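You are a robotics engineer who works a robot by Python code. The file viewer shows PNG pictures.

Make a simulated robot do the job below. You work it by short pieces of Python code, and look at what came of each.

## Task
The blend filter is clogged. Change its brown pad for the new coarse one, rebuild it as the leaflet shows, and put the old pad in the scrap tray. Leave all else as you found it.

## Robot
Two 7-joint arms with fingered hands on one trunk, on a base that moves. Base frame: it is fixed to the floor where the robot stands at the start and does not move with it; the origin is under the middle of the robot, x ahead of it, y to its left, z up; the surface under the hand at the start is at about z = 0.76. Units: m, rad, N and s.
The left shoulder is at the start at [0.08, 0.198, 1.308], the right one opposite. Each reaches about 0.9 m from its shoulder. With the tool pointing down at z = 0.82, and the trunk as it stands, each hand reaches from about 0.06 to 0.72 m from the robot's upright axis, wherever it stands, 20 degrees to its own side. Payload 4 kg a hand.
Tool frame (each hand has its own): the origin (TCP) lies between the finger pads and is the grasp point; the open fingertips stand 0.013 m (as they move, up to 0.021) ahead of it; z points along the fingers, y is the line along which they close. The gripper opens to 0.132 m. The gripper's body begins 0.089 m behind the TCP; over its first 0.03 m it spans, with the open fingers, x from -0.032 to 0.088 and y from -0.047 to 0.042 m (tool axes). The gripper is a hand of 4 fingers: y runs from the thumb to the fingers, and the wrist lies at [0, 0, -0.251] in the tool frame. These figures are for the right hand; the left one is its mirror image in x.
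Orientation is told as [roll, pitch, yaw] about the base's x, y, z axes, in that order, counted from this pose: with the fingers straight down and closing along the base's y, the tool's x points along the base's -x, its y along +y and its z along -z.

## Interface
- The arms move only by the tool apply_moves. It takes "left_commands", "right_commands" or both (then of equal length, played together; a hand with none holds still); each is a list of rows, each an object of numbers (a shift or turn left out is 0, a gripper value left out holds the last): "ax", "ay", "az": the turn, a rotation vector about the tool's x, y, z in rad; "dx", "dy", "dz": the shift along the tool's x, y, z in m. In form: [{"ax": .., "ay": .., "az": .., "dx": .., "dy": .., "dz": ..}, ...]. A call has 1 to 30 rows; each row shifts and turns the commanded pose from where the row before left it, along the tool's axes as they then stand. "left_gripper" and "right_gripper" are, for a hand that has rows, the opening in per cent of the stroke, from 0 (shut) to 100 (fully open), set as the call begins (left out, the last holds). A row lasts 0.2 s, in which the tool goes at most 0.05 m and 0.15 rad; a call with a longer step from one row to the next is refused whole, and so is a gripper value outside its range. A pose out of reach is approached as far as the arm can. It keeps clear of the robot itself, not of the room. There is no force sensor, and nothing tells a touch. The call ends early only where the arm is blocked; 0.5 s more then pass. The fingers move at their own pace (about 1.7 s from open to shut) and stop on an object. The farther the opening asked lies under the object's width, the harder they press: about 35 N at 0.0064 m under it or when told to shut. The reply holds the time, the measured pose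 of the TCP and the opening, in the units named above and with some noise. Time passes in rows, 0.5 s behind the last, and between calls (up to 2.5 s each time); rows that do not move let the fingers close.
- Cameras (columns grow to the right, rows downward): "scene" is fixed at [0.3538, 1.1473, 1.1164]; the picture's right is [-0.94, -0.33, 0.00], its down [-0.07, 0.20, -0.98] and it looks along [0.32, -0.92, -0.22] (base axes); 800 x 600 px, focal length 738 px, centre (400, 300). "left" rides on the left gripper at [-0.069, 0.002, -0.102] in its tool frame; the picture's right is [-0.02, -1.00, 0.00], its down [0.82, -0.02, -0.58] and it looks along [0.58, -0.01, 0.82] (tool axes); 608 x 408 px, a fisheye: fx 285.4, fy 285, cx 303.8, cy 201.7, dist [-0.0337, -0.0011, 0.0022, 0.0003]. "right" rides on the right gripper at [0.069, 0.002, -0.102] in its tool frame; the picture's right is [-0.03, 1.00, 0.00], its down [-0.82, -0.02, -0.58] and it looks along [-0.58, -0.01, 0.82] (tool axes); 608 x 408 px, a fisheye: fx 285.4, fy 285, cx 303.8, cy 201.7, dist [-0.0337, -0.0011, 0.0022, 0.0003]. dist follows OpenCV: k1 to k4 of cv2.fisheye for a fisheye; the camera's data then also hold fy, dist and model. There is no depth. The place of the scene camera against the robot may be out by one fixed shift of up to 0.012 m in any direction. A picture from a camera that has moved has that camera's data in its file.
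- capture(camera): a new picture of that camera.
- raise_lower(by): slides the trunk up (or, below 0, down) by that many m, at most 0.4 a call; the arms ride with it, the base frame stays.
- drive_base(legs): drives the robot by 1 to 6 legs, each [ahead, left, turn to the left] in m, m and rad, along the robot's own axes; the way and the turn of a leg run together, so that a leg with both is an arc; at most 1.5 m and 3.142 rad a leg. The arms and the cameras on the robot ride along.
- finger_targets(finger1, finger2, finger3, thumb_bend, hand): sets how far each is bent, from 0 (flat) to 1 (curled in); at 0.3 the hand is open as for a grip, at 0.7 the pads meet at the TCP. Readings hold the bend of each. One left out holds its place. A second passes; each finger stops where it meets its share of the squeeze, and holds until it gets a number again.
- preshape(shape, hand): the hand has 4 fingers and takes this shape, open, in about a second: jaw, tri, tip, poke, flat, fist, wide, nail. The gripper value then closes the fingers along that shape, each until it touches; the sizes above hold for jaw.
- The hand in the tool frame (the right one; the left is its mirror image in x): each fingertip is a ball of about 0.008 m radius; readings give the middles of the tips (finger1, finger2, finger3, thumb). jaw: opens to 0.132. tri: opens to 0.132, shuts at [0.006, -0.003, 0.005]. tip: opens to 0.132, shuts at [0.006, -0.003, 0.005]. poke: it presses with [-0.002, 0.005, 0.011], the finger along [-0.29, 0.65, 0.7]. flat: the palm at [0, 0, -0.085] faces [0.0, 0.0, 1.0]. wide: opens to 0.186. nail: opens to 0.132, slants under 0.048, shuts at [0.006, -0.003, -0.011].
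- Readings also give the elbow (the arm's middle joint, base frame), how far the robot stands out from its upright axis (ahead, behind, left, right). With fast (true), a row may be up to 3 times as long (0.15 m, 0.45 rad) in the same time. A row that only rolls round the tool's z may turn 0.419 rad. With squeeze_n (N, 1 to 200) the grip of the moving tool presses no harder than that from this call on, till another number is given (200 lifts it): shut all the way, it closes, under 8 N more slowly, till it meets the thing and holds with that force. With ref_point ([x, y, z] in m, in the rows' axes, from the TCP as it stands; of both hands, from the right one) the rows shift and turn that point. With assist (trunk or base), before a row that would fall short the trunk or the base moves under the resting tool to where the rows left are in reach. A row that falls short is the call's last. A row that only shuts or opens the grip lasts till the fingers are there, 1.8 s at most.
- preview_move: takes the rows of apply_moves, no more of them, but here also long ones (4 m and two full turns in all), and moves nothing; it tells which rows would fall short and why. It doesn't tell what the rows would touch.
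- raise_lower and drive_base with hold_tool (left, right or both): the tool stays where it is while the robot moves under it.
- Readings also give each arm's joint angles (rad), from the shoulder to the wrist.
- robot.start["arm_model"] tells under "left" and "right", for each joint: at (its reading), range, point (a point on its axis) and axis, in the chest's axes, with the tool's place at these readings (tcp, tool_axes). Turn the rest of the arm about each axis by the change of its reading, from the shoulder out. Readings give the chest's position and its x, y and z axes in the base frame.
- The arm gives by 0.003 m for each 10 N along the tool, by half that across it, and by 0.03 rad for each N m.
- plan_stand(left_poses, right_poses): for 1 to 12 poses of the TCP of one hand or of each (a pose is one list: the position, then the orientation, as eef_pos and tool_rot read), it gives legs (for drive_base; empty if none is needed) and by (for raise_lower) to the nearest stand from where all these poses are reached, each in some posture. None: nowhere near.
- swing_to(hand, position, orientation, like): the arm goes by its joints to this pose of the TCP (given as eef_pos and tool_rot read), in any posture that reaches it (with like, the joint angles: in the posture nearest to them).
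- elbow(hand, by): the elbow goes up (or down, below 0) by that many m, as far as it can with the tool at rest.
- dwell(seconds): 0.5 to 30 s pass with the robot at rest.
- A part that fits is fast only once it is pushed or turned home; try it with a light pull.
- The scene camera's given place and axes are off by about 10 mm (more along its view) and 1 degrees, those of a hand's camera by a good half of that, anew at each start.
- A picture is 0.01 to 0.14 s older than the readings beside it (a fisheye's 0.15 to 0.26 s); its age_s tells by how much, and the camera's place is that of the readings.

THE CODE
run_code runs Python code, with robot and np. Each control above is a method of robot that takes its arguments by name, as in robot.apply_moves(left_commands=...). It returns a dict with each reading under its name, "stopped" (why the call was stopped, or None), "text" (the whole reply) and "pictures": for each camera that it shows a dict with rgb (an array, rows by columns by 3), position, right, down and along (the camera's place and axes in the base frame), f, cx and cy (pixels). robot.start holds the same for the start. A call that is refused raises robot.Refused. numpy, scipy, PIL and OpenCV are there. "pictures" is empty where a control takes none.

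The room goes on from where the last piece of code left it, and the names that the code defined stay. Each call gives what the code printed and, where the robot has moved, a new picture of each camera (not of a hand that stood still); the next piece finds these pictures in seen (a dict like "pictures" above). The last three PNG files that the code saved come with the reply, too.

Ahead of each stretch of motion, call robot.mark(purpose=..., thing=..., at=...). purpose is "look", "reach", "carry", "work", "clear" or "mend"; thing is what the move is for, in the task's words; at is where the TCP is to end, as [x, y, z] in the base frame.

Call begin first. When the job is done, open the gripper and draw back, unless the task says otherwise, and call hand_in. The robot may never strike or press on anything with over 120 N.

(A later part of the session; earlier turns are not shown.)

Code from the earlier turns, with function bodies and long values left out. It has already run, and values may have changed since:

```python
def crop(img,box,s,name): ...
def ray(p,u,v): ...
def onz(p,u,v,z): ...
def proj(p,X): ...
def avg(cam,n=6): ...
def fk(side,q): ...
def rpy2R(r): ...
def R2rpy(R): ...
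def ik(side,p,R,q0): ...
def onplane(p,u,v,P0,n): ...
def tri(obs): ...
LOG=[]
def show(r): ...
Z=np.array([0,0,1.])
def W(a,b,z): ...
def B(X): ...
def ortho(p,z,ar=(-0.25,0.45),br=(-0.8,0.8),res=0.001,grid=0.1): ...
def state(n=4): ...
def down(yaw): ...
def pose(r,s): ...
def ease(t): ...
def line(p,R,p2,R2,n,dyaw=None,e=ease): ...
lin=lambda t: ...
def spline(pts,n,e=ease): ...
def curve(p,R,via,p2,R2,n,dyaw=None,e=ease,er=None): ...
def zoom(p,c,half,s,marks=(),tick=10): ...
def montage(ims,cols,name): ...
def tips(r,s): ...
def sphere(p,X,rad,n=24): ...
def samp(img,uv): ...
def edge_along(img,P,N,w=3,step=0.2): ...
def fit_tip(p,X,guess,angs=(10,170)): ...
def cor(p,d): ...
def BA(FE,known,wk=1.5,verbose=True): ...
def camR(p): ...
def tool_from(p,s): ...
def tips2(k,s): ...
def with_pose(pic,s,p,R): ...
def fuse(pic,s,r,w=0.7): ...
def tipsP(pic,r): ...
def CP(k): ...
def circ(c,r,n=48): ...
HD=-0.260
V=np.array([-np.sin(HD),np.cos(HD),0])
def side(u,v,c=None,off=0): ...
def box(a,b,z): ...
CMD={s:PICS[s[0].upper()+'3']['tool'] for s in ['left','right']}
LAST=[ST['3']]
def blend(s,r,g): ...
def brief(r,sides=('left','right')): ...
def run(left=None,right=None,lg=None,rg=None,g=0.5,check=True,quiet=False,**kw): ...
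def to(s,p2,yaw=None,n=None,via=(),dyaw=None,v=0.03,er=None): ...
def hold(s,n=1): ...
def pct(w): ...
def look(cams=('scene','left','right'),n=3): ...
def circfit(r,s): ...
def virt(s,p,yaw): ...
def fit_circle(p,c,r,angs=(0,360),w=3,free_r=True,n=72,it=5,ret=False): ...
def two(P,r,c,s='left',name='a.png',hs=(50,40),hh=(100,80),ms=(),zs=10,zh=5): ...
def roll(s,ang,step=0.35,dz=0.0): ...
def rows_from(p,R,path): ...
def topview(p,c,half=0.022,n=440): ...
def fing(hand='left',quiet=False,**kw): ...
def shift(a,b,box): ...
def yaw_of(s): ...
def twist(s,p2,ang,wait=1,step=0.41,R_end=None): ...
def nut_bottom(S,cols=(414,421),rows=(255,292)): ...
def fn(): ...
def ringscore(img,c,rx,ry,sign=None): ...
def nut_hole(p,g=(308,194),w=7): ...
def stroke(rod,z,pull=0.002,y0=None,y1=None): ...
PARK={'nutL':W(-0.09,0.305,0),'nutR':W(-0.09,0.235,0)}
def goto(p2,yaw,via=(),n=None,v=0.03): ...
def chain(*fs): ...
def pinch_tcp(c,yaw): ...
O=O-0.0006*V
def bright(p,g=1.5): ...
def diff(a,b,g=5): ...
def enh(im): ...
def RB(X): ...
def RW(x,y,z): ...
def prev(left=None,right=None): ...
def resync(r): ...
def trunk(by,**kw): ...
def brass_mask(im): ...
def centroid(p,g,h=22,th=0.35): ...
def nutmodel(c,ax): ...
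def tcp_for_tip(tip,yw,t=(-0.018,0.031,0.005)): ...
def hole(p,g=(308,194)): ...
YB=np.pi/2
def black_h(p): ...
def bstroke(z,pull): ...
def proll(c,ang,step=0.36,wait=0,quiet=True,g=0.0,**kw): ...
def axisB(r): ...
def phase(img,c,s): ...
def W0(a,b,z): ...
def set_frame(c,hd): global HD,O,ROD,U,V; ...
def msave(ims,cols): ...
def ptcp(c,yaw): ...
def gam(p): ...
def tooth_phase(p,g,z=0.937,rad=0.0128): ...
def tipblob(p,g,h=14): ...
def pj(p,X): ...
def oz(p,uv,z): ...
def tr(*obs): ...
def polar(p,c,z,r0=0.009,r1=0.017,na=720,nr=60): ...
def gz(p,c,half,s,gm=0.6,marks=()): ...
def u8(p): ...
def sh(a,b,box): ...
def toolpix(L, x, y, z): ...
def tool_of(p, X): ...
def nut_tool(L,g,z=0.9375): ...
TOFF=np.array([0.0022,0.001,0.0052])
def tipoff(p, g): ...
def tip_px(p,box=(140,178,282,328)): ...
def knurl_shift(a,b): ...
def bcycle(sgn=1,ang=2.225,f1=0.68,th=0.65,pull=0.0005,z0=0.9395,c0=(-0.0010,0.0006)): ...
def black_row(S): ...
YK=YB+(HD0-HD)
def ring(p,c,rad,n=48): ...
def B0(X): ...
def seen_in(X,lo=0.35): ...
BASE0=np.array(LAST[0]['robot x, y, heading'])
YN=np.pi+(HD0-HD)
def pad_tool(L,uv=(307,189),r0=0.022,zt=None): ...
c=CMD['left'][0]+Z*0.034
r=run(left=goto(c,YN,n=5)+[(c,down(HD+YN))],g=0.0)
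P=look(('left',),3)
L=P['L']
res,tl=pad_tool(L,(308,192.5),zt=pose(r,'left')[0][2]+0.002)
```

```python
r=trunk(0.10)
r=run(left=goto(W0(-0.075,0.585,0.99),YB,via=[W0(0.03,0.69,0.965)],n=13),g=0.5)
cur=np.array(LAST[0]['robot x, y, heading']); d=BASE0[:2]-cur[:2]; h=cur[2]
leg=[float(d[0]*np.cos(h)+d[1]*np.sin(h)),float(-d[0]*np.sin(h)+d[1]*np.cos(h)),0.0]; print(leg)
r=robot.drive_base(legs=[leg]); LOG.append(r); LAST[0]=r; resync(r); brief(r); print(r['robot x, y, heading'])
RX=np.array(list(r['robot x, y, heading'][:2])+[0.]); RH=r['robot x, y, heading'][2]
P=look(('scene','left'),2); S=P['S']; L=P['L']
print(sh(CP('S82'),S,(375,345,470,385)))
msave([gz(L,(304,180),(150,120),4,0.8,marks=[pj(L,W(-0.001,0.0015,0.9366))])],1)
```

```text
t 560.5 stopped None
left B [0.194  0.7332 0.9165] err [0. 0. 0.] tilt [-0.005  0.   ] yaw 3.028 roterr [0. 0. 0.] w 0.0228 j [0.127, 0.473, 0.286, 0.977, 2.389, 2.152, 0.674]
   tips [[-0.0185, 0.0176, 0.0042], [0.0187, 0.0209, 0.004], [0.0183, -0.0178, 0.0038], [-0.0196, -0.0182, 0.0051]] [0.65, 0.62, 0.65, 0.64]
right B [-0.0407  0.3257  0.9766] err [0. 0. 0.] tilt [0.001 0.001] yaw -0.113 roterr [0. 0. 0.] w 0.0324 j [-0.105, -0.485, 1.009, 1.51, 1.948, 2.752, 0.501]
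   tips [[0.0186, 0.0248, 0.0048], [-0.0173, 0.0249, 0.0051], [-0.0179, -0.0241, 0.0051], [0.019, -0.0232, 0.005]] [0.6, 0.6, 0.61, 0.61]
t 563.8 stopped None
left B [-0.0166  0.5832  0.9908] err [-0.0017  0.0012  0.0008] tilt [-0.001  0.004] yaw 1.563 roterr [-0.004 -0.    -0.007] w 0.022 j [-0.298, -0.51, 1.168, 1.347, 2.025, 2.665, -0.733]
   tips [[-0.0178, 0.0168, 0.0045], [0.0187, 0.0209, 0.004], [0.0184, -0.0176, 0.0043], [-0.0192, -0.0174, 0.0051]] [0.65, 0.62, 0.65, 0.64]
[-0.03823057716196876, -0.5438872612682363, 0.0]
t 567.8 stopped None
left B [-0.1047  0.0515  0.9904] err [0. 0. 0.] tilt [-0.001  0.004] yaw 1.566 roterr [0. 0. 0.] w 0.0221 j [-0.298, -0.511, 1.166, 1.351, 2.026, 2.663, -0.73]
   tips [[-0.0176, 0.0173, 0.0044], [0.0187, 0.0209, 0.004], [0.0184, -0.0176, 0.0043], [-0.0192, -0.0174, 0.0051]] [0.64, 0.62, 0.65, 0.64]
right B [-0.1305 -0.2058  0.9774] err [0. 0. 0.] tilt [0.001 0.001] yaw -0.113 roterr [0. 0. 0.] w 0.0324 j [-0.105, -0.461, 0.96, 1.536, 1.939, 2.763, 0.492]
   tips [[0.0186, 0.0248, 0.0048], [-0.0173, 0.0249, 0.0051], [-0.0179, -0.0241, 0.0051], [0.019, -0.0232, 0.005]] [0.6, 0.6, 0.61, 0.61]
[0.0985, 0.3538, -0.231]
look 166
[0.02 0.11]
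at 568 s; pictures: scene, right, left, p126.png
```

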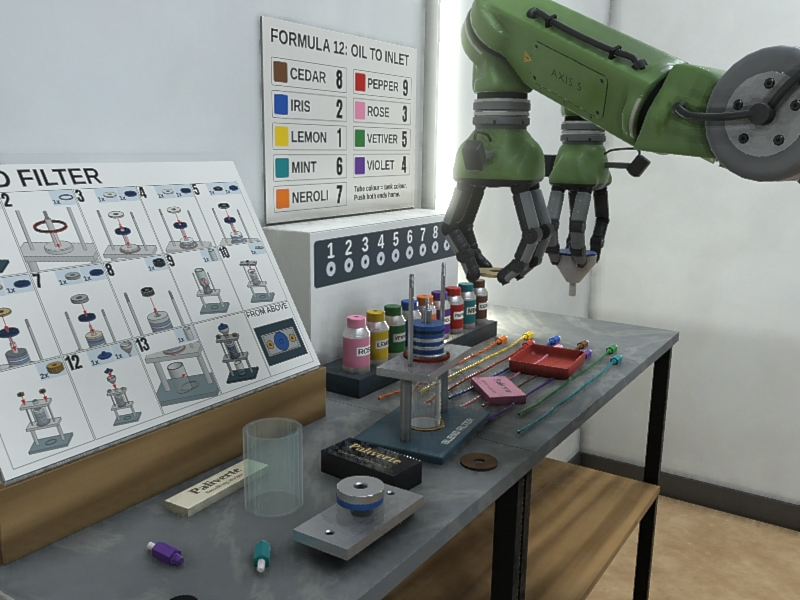

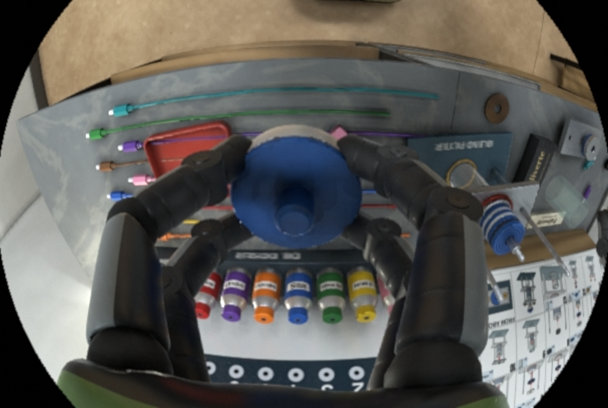

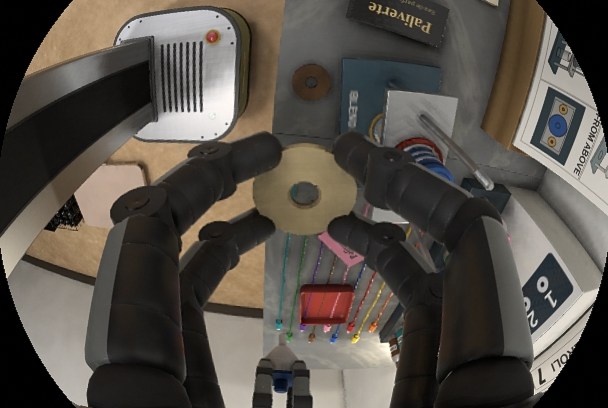

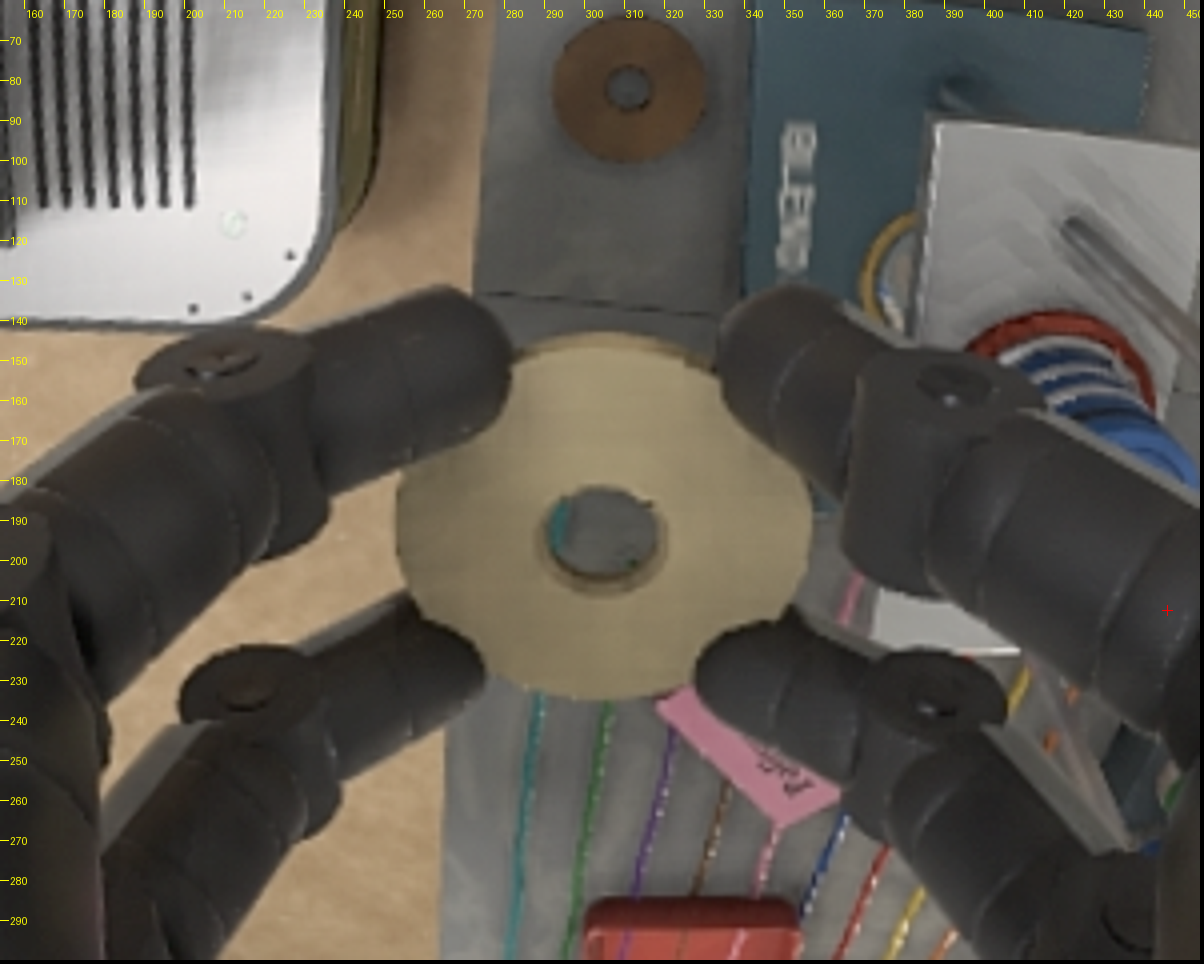

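```python
L=CP('L166'); print('old pad now',B(oz(L,(310.7,82),0.764)).round(4),B(PARK['old']).round(4))
S=look(('scene',),6)['S']
a=gz(S,(165,320),(165,165),5,1.0)
b=gz(S,(428,330),(35,45),12,0.8)
msave([a],1); msave([b],1)
```

```text
old pad now [-0.0972  0.0541  0.764 ] [-0.098   0.0534  0.764 ]
look 167
at 568 s; pictures: p127.png, p128.png
```

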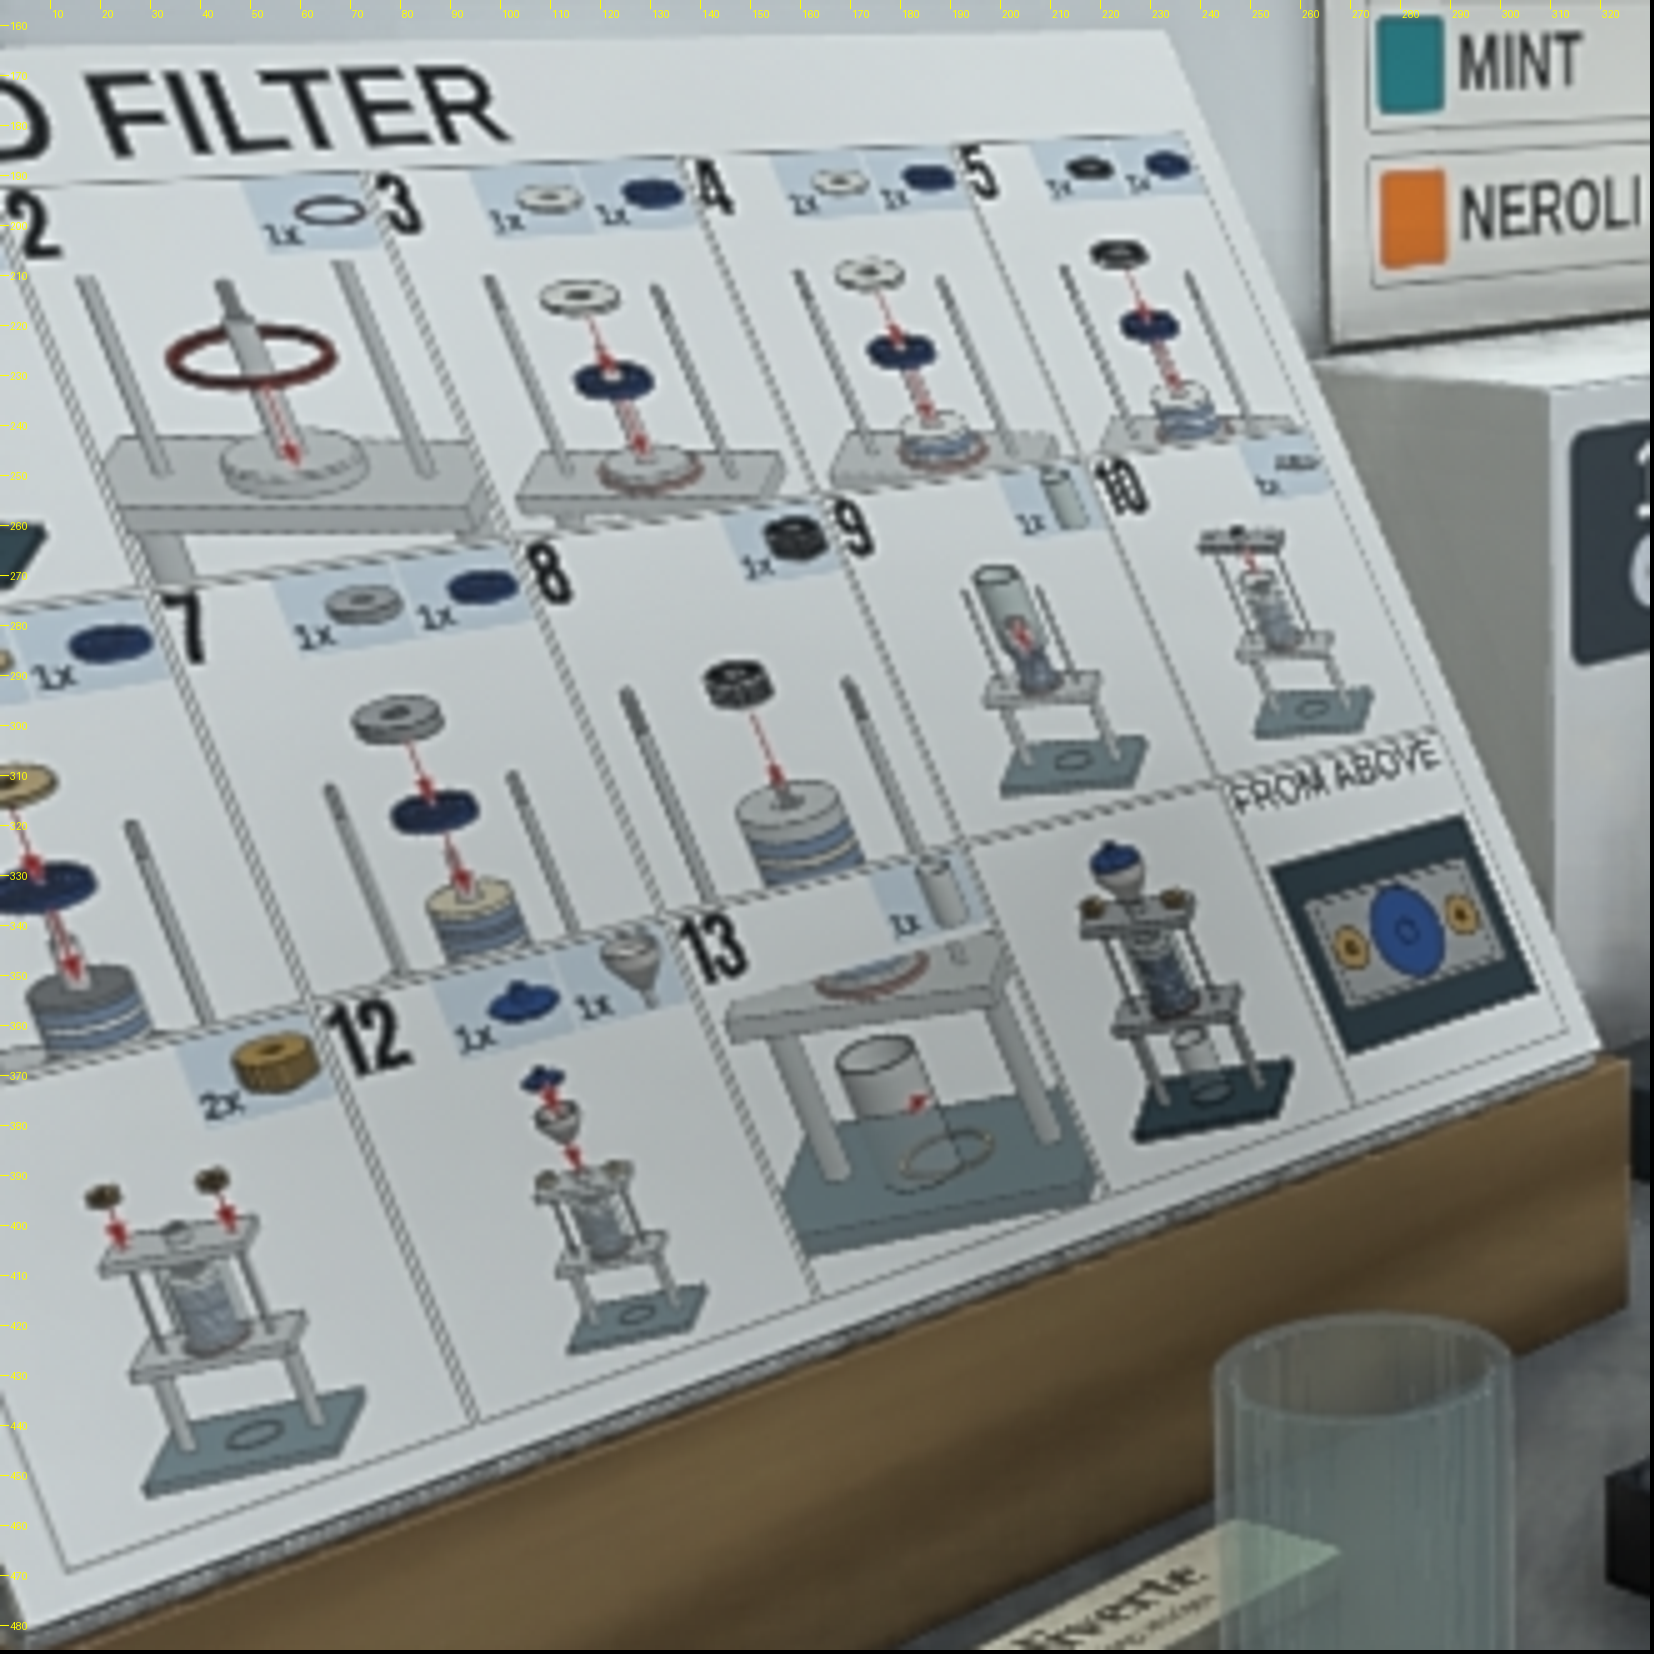

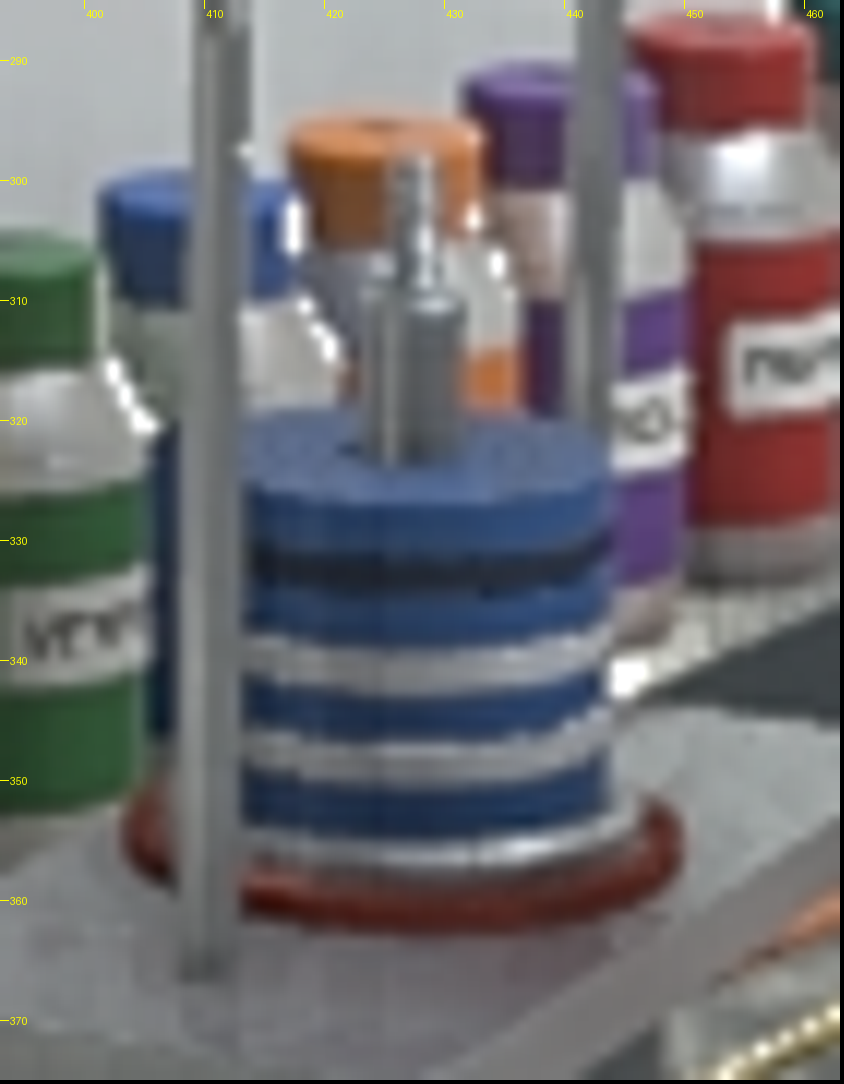

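```python
L=CP('L166'); res,tl=pad_tool(L,(305,193),zt=0.9924); print(tl,res[1:])
AX=W(-0.0012,0.0015,0)
Rb=down(HD+YB); off=Rb@np.array([tl[0],tl[1],0]); print(B(O+off))
robot.mark(purpose="carry", thing="new coarse pad", at=[float(v) for v in AX-off+Z*0.9135])
c=AX-off+Z*0.953
path=goto(c,YB,via=[W(-0.07,0.018,0.992),W(-0.02,0.003,0.985),AX-off+Z*0.968],n=9)
print([B(p).round(3).tolist() for p,R in path])
r=run(left=path+[path[-1]],g=0.0)
P=look(('scene','left'),3); S=P['S']; L=P['L']
msave([gz(S,pj(S,W(0,0,0.93)),(50,45),8),gz(L,(304,170),(110,110),4,0.8,marks=[np.array(ring(L,AX+Z*0.9051,0.022)),pj(L,AX+Z*0.9366),pj(L,AX+0.048*V+Z*0.973),pj(L,AX-0.048*V+Z*0.973)])],2)
```

```text
[0.0001 0.0011 0.0024] (np.float64(0.021999999998827194), 0.44336161686462117)
[-0.0011 -0.0001  0.    ]
[[-0.099, 0.043, 0.991], [-0.089, 0.033, 0.992], [-0.076, 0.021, 0.992], [-0.059, 0.013, 0.992], [-0.038, 0.006, 0.989], [-0.02, 0.003, 0.985], [-0.003, 0.002, 0.975], [-0.0, 0.002, 0.963], [-0.0, 0.002, 0.953]]
t 571.0 stopped None
left B [-0.0003  0.0024  0.9528] err [-0.0002  0.0008 -0.0002] tilt [-0.001  0.004] yaw 1.566 roterr [-0.004 -0.    -0.005] w 0.0224 j [-0.312, 0.031, 0.789, 1.044, 2.258, 2.365, -0.485]
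   tips [[-0.0181, 0.0171, 0.0052], [0.018, 0.0224, 0.0053], [0.0184, -0.0176, 0.0043], [-0.0192, -0.0174, 0.0051]] [0.64, 0.62, 0.65, 0.64]
look 168
at 571 s; pictures: scene, left, p129.png
```

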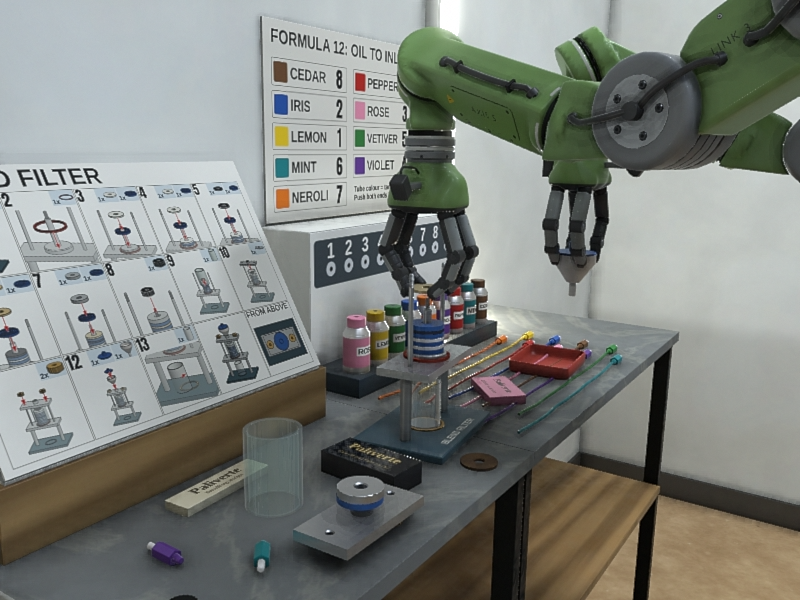

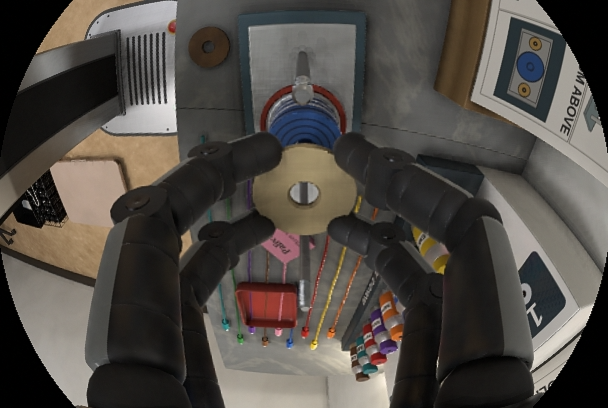

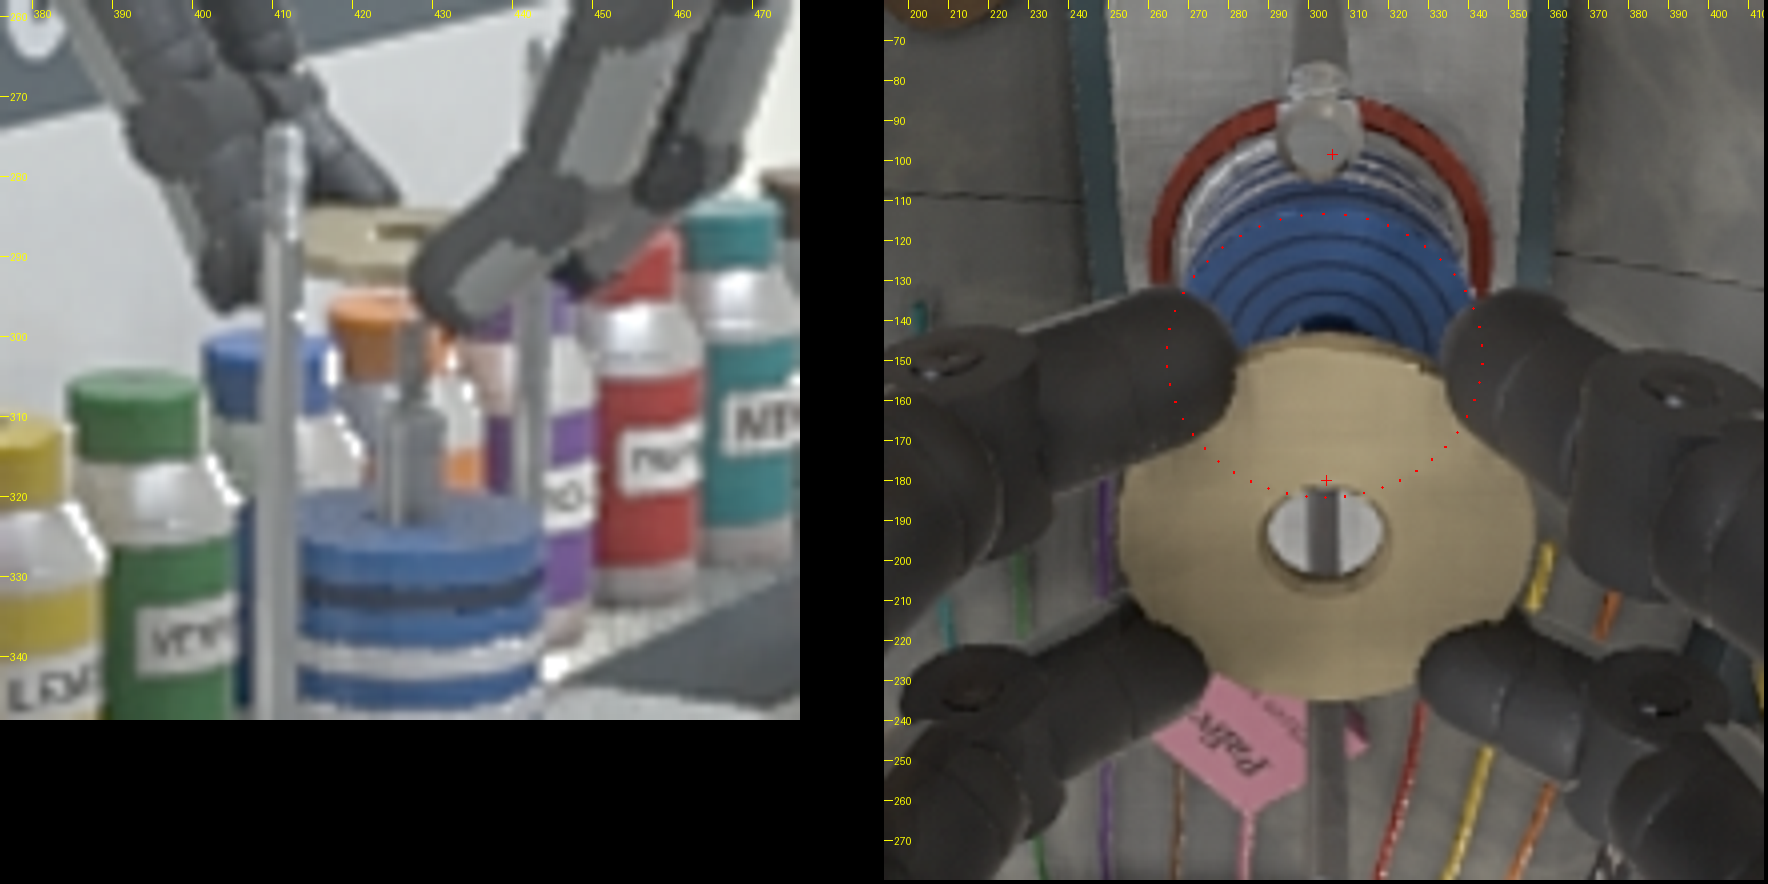

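```python
c=AX-off+Z*0.9315
path=goto(c,YB,n=3)
r=run(left=path+[path[-1]],g=0.0)
P=look(('scene','left'),3); S=P['S']; L=P['L']
zt=pose(r,'left')[0][2]
res,tl=pad_tool(L,(305,193),zt=zt+0.002); print('pad',B(res[0]).round(4),tl)
msave([gz(S,pj(S,W(0,0,0.92)),(40,40),10),gz(L,(304,190),(40,40),10,0.8,marks=[pj(L,AX+Z*0.9366),pj(L,res[0]),np.array(ring(L,AX+Z*0.921,0.006))])],2)
```

```text
t 572.3 stopped None
left B [-0.0011  0.0029  0.9307] err [-0.001   0.0013 -0.0008] tilt [-0.001  0.004] yaw 1.566 roterr [-0.004 -0.    -0.005] w 0.0231 j [-0.312, 0.045, 0.723, 1.051, 2.313, 2.285, -0.431]
   tips [[-0.0175, 0.0171, 0.0038], [0.0181, 0.0216, 0.0038], [0.0184, -0.0176, 0.0043], [-0.0192, -0.0174, 0.0051]] [0.65, 0.62, 0.65, 0.64]
look 169
pad [-0.002   0.0025  0.9284] [0.0001 0.0012 0.002 ]
at 572 s; pictures: scene, left, p130.png
```

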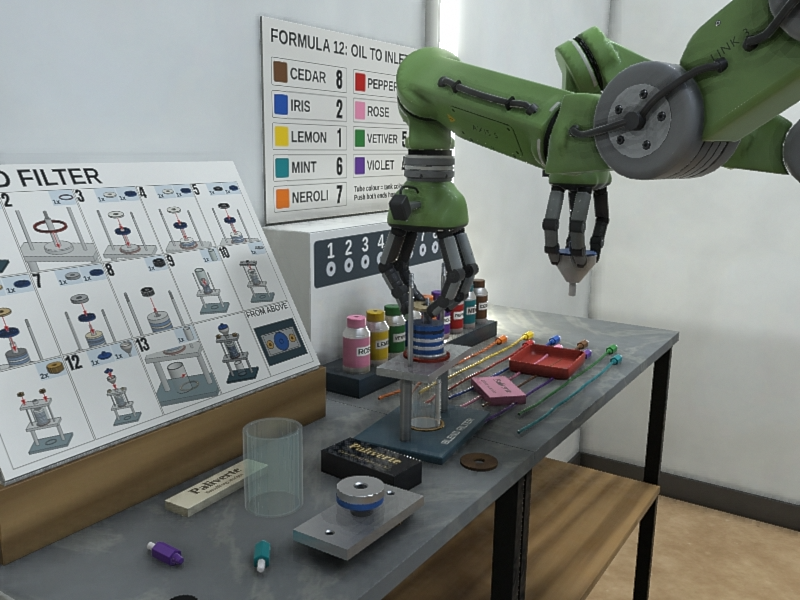

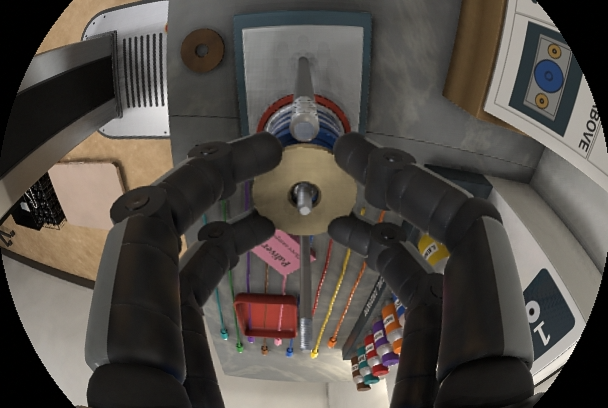

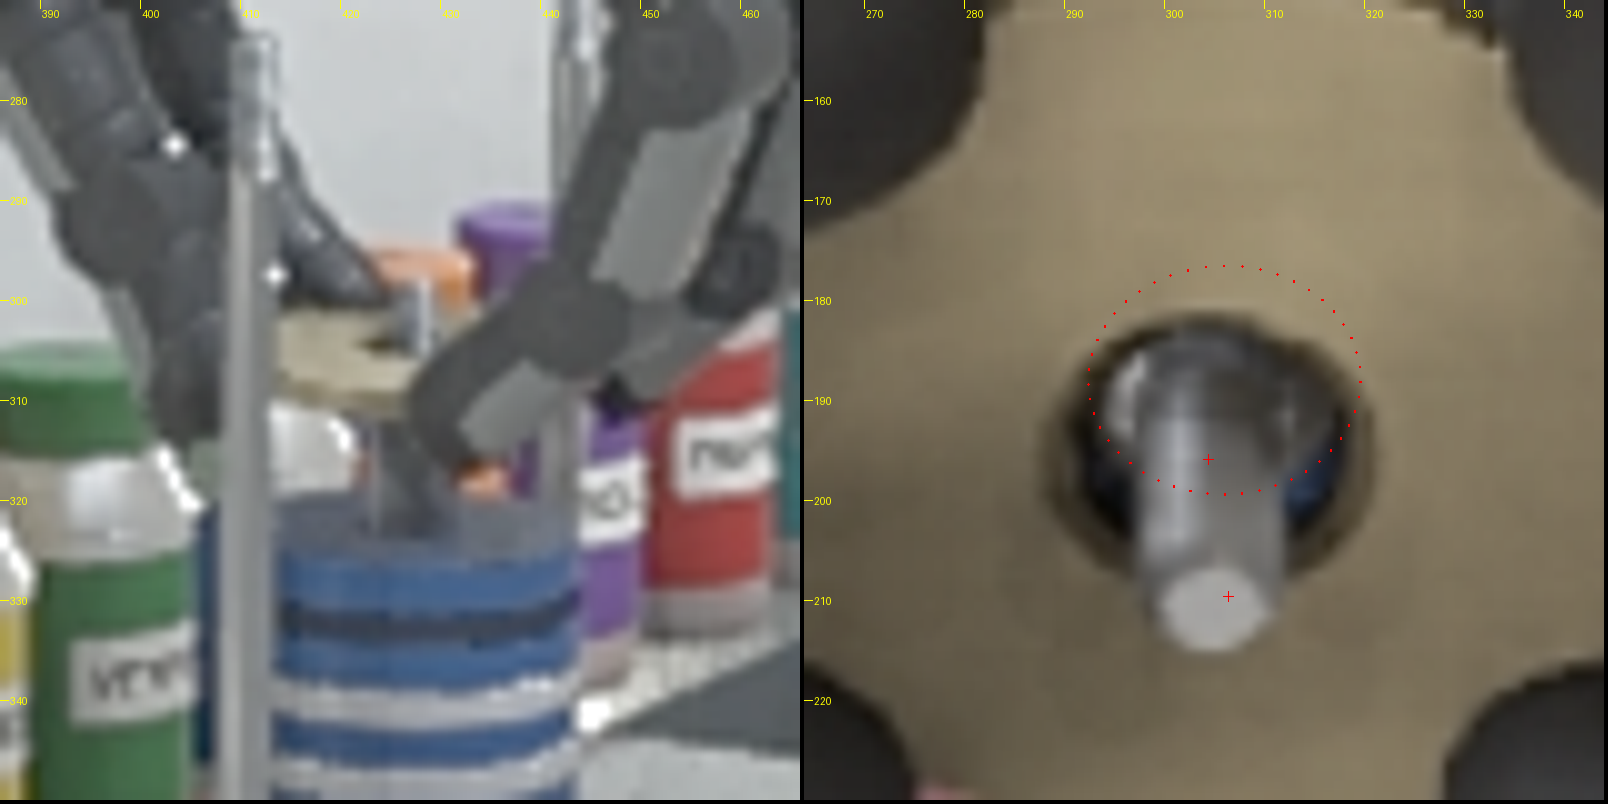

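```python
Xs=oz(L,(305,211),0.9366); print(B(Xs).round(4))
AX=np.array([Xs[0],Xs[1],0])
dlt=AX-np.array([res[0][0],res[0][1],0]); print(B(O+dlt))
c1=CMD['left'][0]+dlt; c1[2]=0.9285
c2=c1.copy(); c2[2]=0.9135
R=down(HD+YB)
path=[(c1,R)]+[(c1+(c2-c1)*k,R) for k in (0.2,0.45,0.75,1.0,1.0)]
r=run(left=path,g=0.0)
P=look(('scene','left'),3); S=P['S']; L=P['L']
zt=pose(r,'left')[0][2]
res,tl=pad_tool(L,(305,193),zt=zt+0.002); print('pad',B(res[0]).round(4),tl,sh(CP('S82'),S,(375,345,470,385)))
msave([gz(S,pj(S,W(0,0,0.92)),(40,40),10),gz(L,(304,200),(66,66),6,0.8)],2)
```

```text
[-0.0018  0.0008  0.9366]
[ 0.00017512 -0.00166106  0.        ]
t 574.0 stopped None
left B [-0.0008  0.0008  0.9181] err [-0.0009  0.0009  0.0046] tilt [-0.002  0.001] yaw 1.574 roterr [-0.001 -0.002  0.003] w 0.0231 j [-0.314, 0.072, 0.672, 1.04, 2.349, 2.225, -0.382]
   tips [[-0.0175, 0.0171, 0.0038], [0.018, 0.0213, 0.0037], [0.0179, -0.0156, 0.003], [-0.0192, -0.0174, 0.0051]] [0.65, 0.62, 0.66, 0.64]
look 170
pad [-0.0019  0.      0.9152] [0.0005 0.0016 0.0024] [0.02 0.13]
at 575 s; pictures: scene, left, p131.png
```

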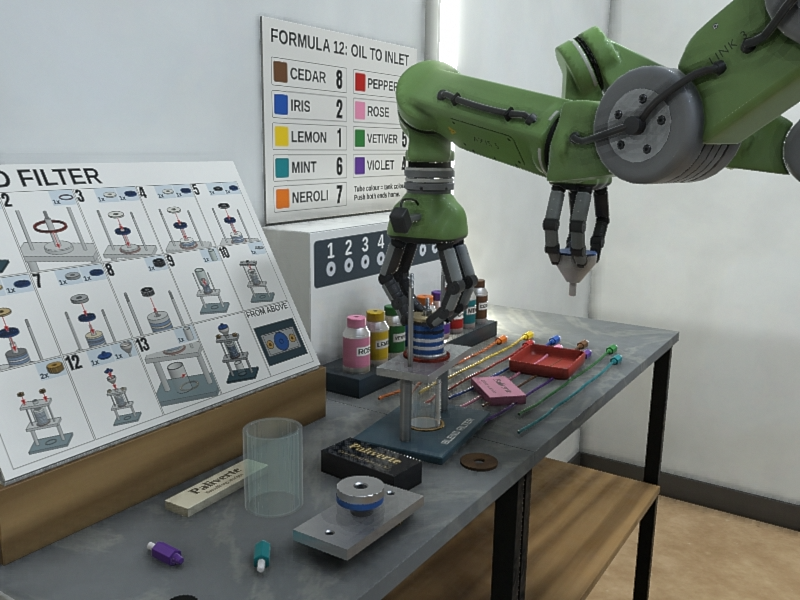

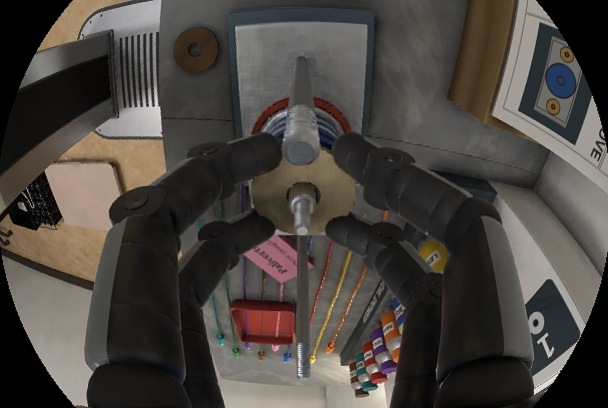

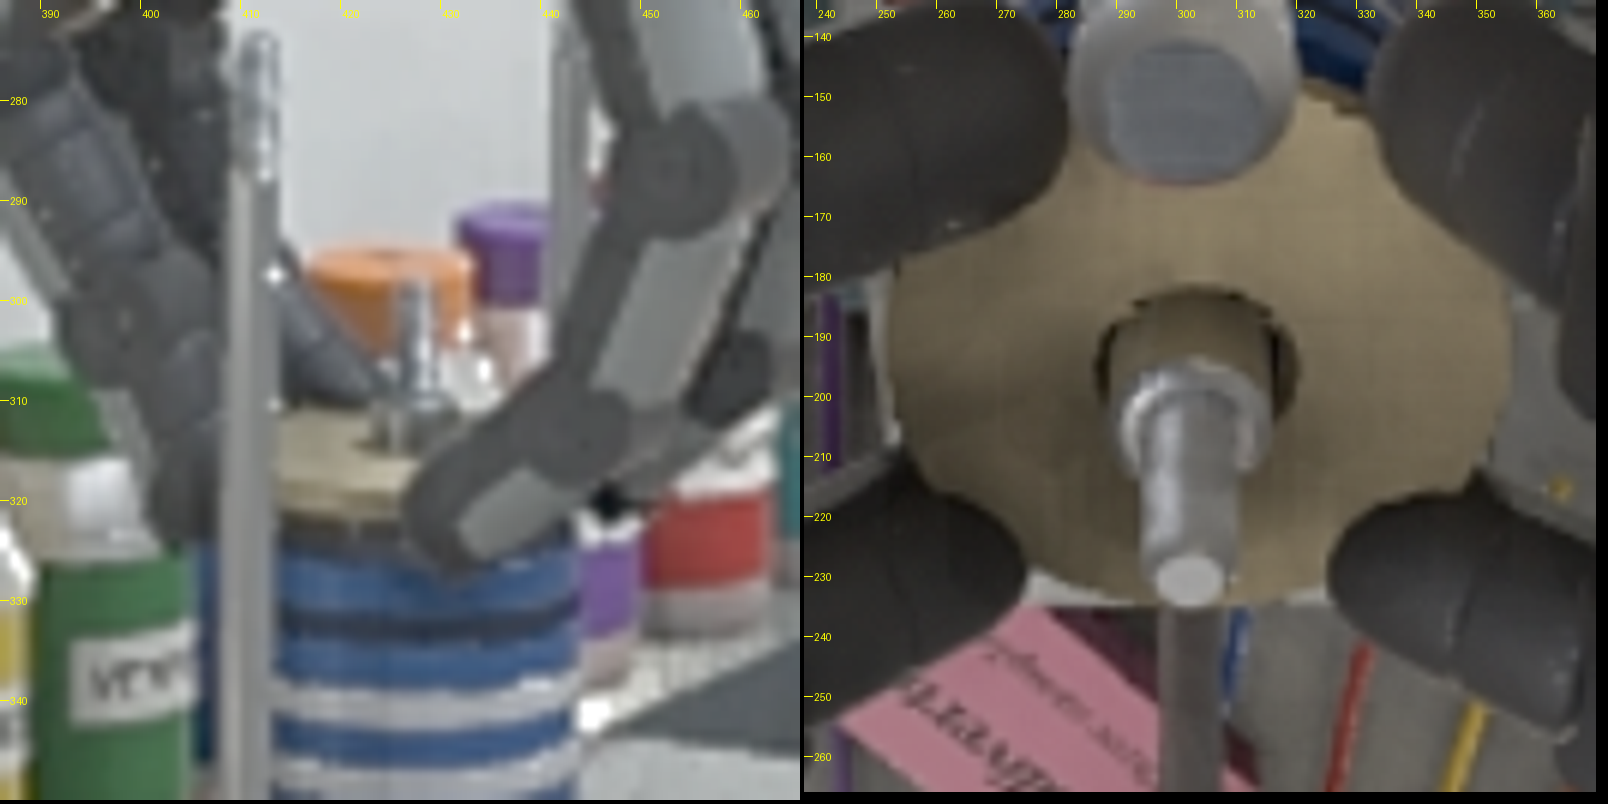

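```python
c=CMD['left'][0].copy(); c[2]=0.9175
robot.mark(purpose="clear", thing="new coarse pad", at=[float(v) for v in c+Z*0.04])
r=run(left=[(c,R)]*4,lg=pct(0.043),g=0.0)
P=look(('scene','left'),3); S=P['S']; L=P['L']
zt=pose(r,'left')[0][2]
rs=fit_circle(L,AX+Z*0.9091,0.022,angs=(180,360),w=3); print(B(rs[0]).round(4),rs[1:],sh(CP('S82'),S,(375,345,470,385)))
msave([gz(S,pj(S,W(0,0,0.92)),(40,40),10),gz(L,(304,200),(66,66),6,0.8,marks=[np.array(ring(L,AX+Z*0.9091,0.022))])],2)
```

```text
t 576.2 stopped None
left B [0.0003 0.0022 0.9164] err [ 0.0002  0.0022 -0.0011] tilt [0.    0.001] yaw 1.572 roterr [-0.001  0.     0.002] w 0.0444 j [-0.314, 0.065, 0.677, 1.044, 2.347, 2.231, -0.387]
   tips [[-0.0182, 0.0284, 0.0051], [0.0174, 0.0305, 0.0052], [0.0174, -0.0299, 0.0053], [-0.0192, -0.0301, 0.0042]] [0.57, 0.56, 0.57, 0.57]
look 171
[-0.0014  0.0012  0.9091] (np.float64(0.022100832535523328), 0.13604854097345181) [0.01 0.13]
at 576 s; pictures: scene, left, p132.png
```

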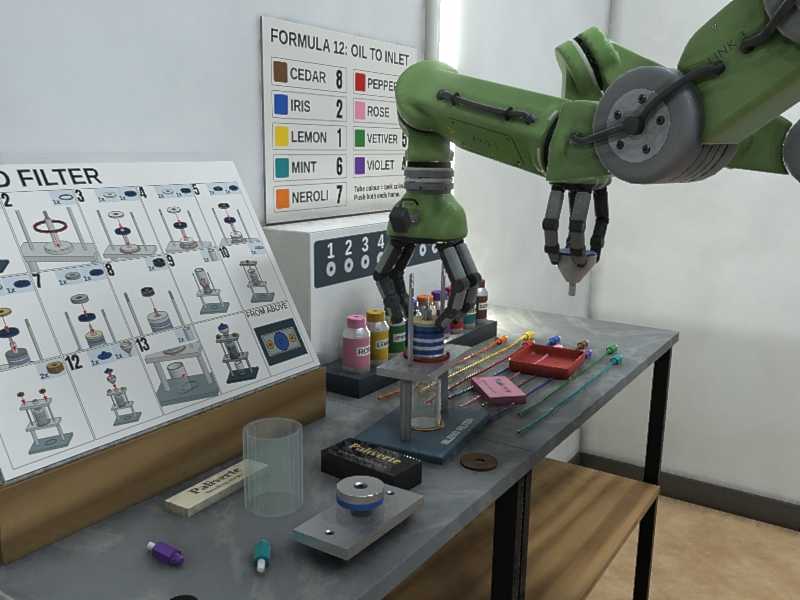

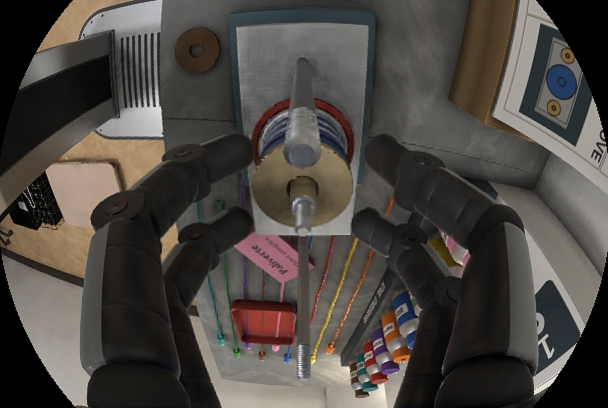

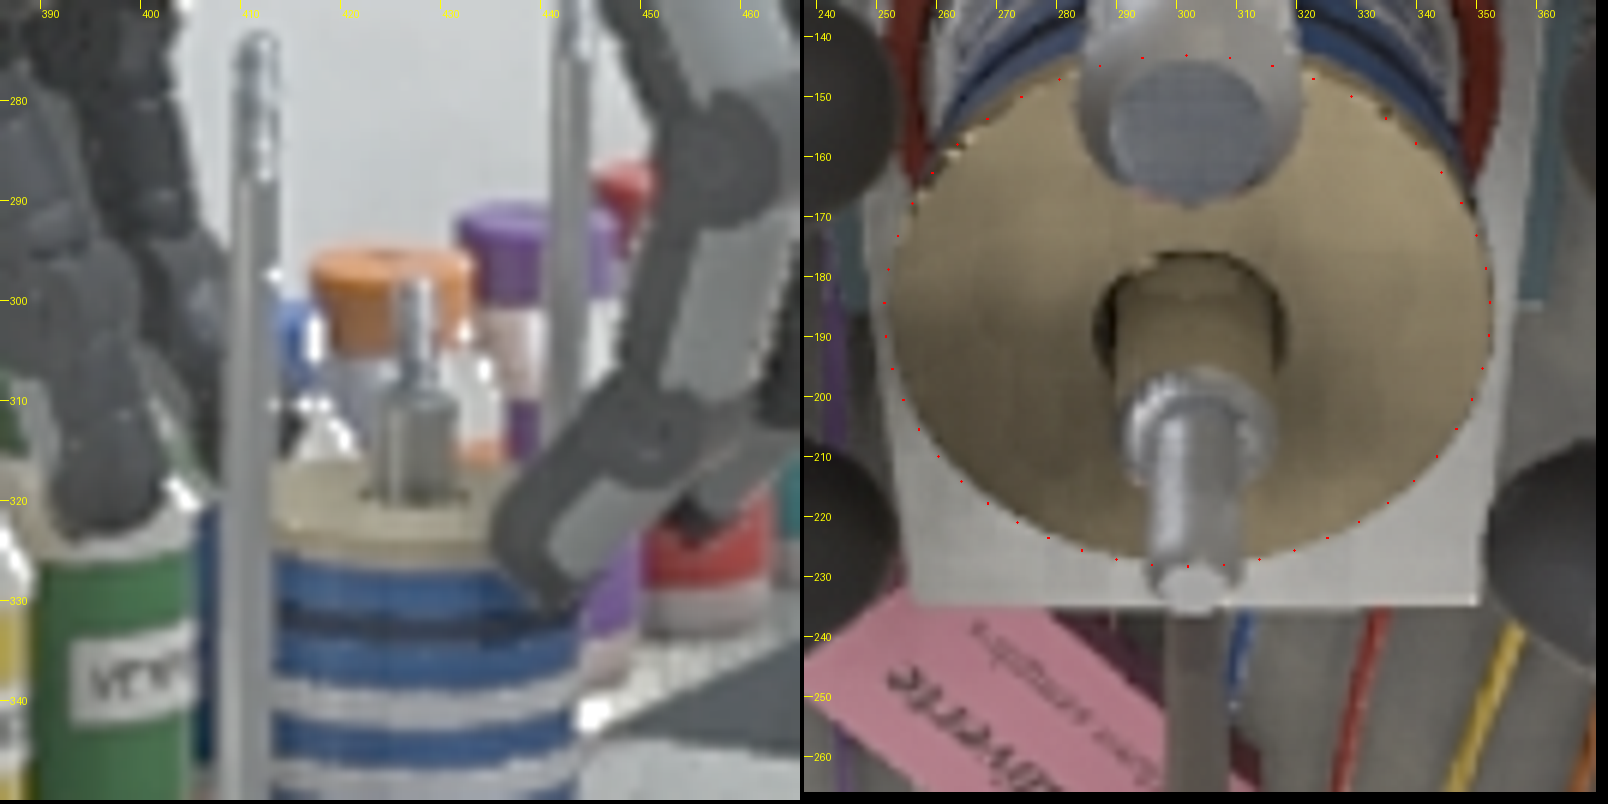

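```python
D=np.array(PARK['disc']); print(B(D))
robot.mark(purpose="reach", thing="blue spacer and grey disc", at=[float(D[0]),float(D[1]),0.8067])
c=np.array([D[0],D[1],0.832])
path=chain(lambda:goto(W(0,0.001,0.955),YB,n=2),
           lambda:goto(c,YK,via=[W(-0.02,0.003,0.975),W(-0.065,0.03,0.985),W(-0.075,0.12,0.95),W(-0.06,0.24,0.875)],n=13))
print([B(p).round(3).tolist() for p,R in path])
r=run(left=path+[path[-1]],g=0.0)
P=look(('scene','left'),3); S=P['S']; L=P['L']
rs=fit_circle(L,D,0.022,angs=(180,360),w=4); print(B(rs[0]).round(4),rs[1:],(tool_of(L,rs[0])+TOFF).round(4))
msave([gz(S,pj(S,D),(60,50),8),gz(L,(304,170),(80,66),6,0.8,marks=[np.array(ring(L,rs[0],0.022))])],2)
```

```text
[-0.05682317  0.26057304  0.8117    ]
[[0.0, 0.0, 0.936], [0.0, 0.001, 0.955], [-0.01, 0.001, 0.968], [-0.027, 0.005, 0.978], [-0.055, 0.018, 0.984], [-0.066, 0.041, 0.984], [-0.07, 0.073, 0.973], [-0.074, 0.108, 0.956], [-0.075, 0.142, 0.94], [-0.072, 0.176, 0.923], [-0.066, 0.207, 0.905], [-0.062, 0.23, 0.886], [-0.059, 0.246, 0.867], [-0.058, 0.255, 0.847], [-0.057, 0.261, 0.832]]
t 579.6 stopped None
left B [-0.0552  0.262   0.832 ] err [0.0016 0.0015 0.    ] tilt [-0.001  0.   ] yaw 1.457 roterr [-0.    -0.001  0.004] w 0.0432 j [0.309, -0.239, 0.693, 1.159, 2.501, 1.965, -0.972]
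   tips [[-0.0182, 0.0284, 0.0051], [0.0173, 0.0293, 0.0051], [0.0179, -0.0295, 0.0061], [-0.0192, -0.0301, 0.0042]] [0.57, 0.57, 0.57, 0.57]
look 172
[-0.0562  0.2648  0.8117] (np.float64(0.022876307698461846), 0.9129899984302403) [-0.0028  0.0016  0.0202]
at 580 s; pictures: scene, left, p133.png
```

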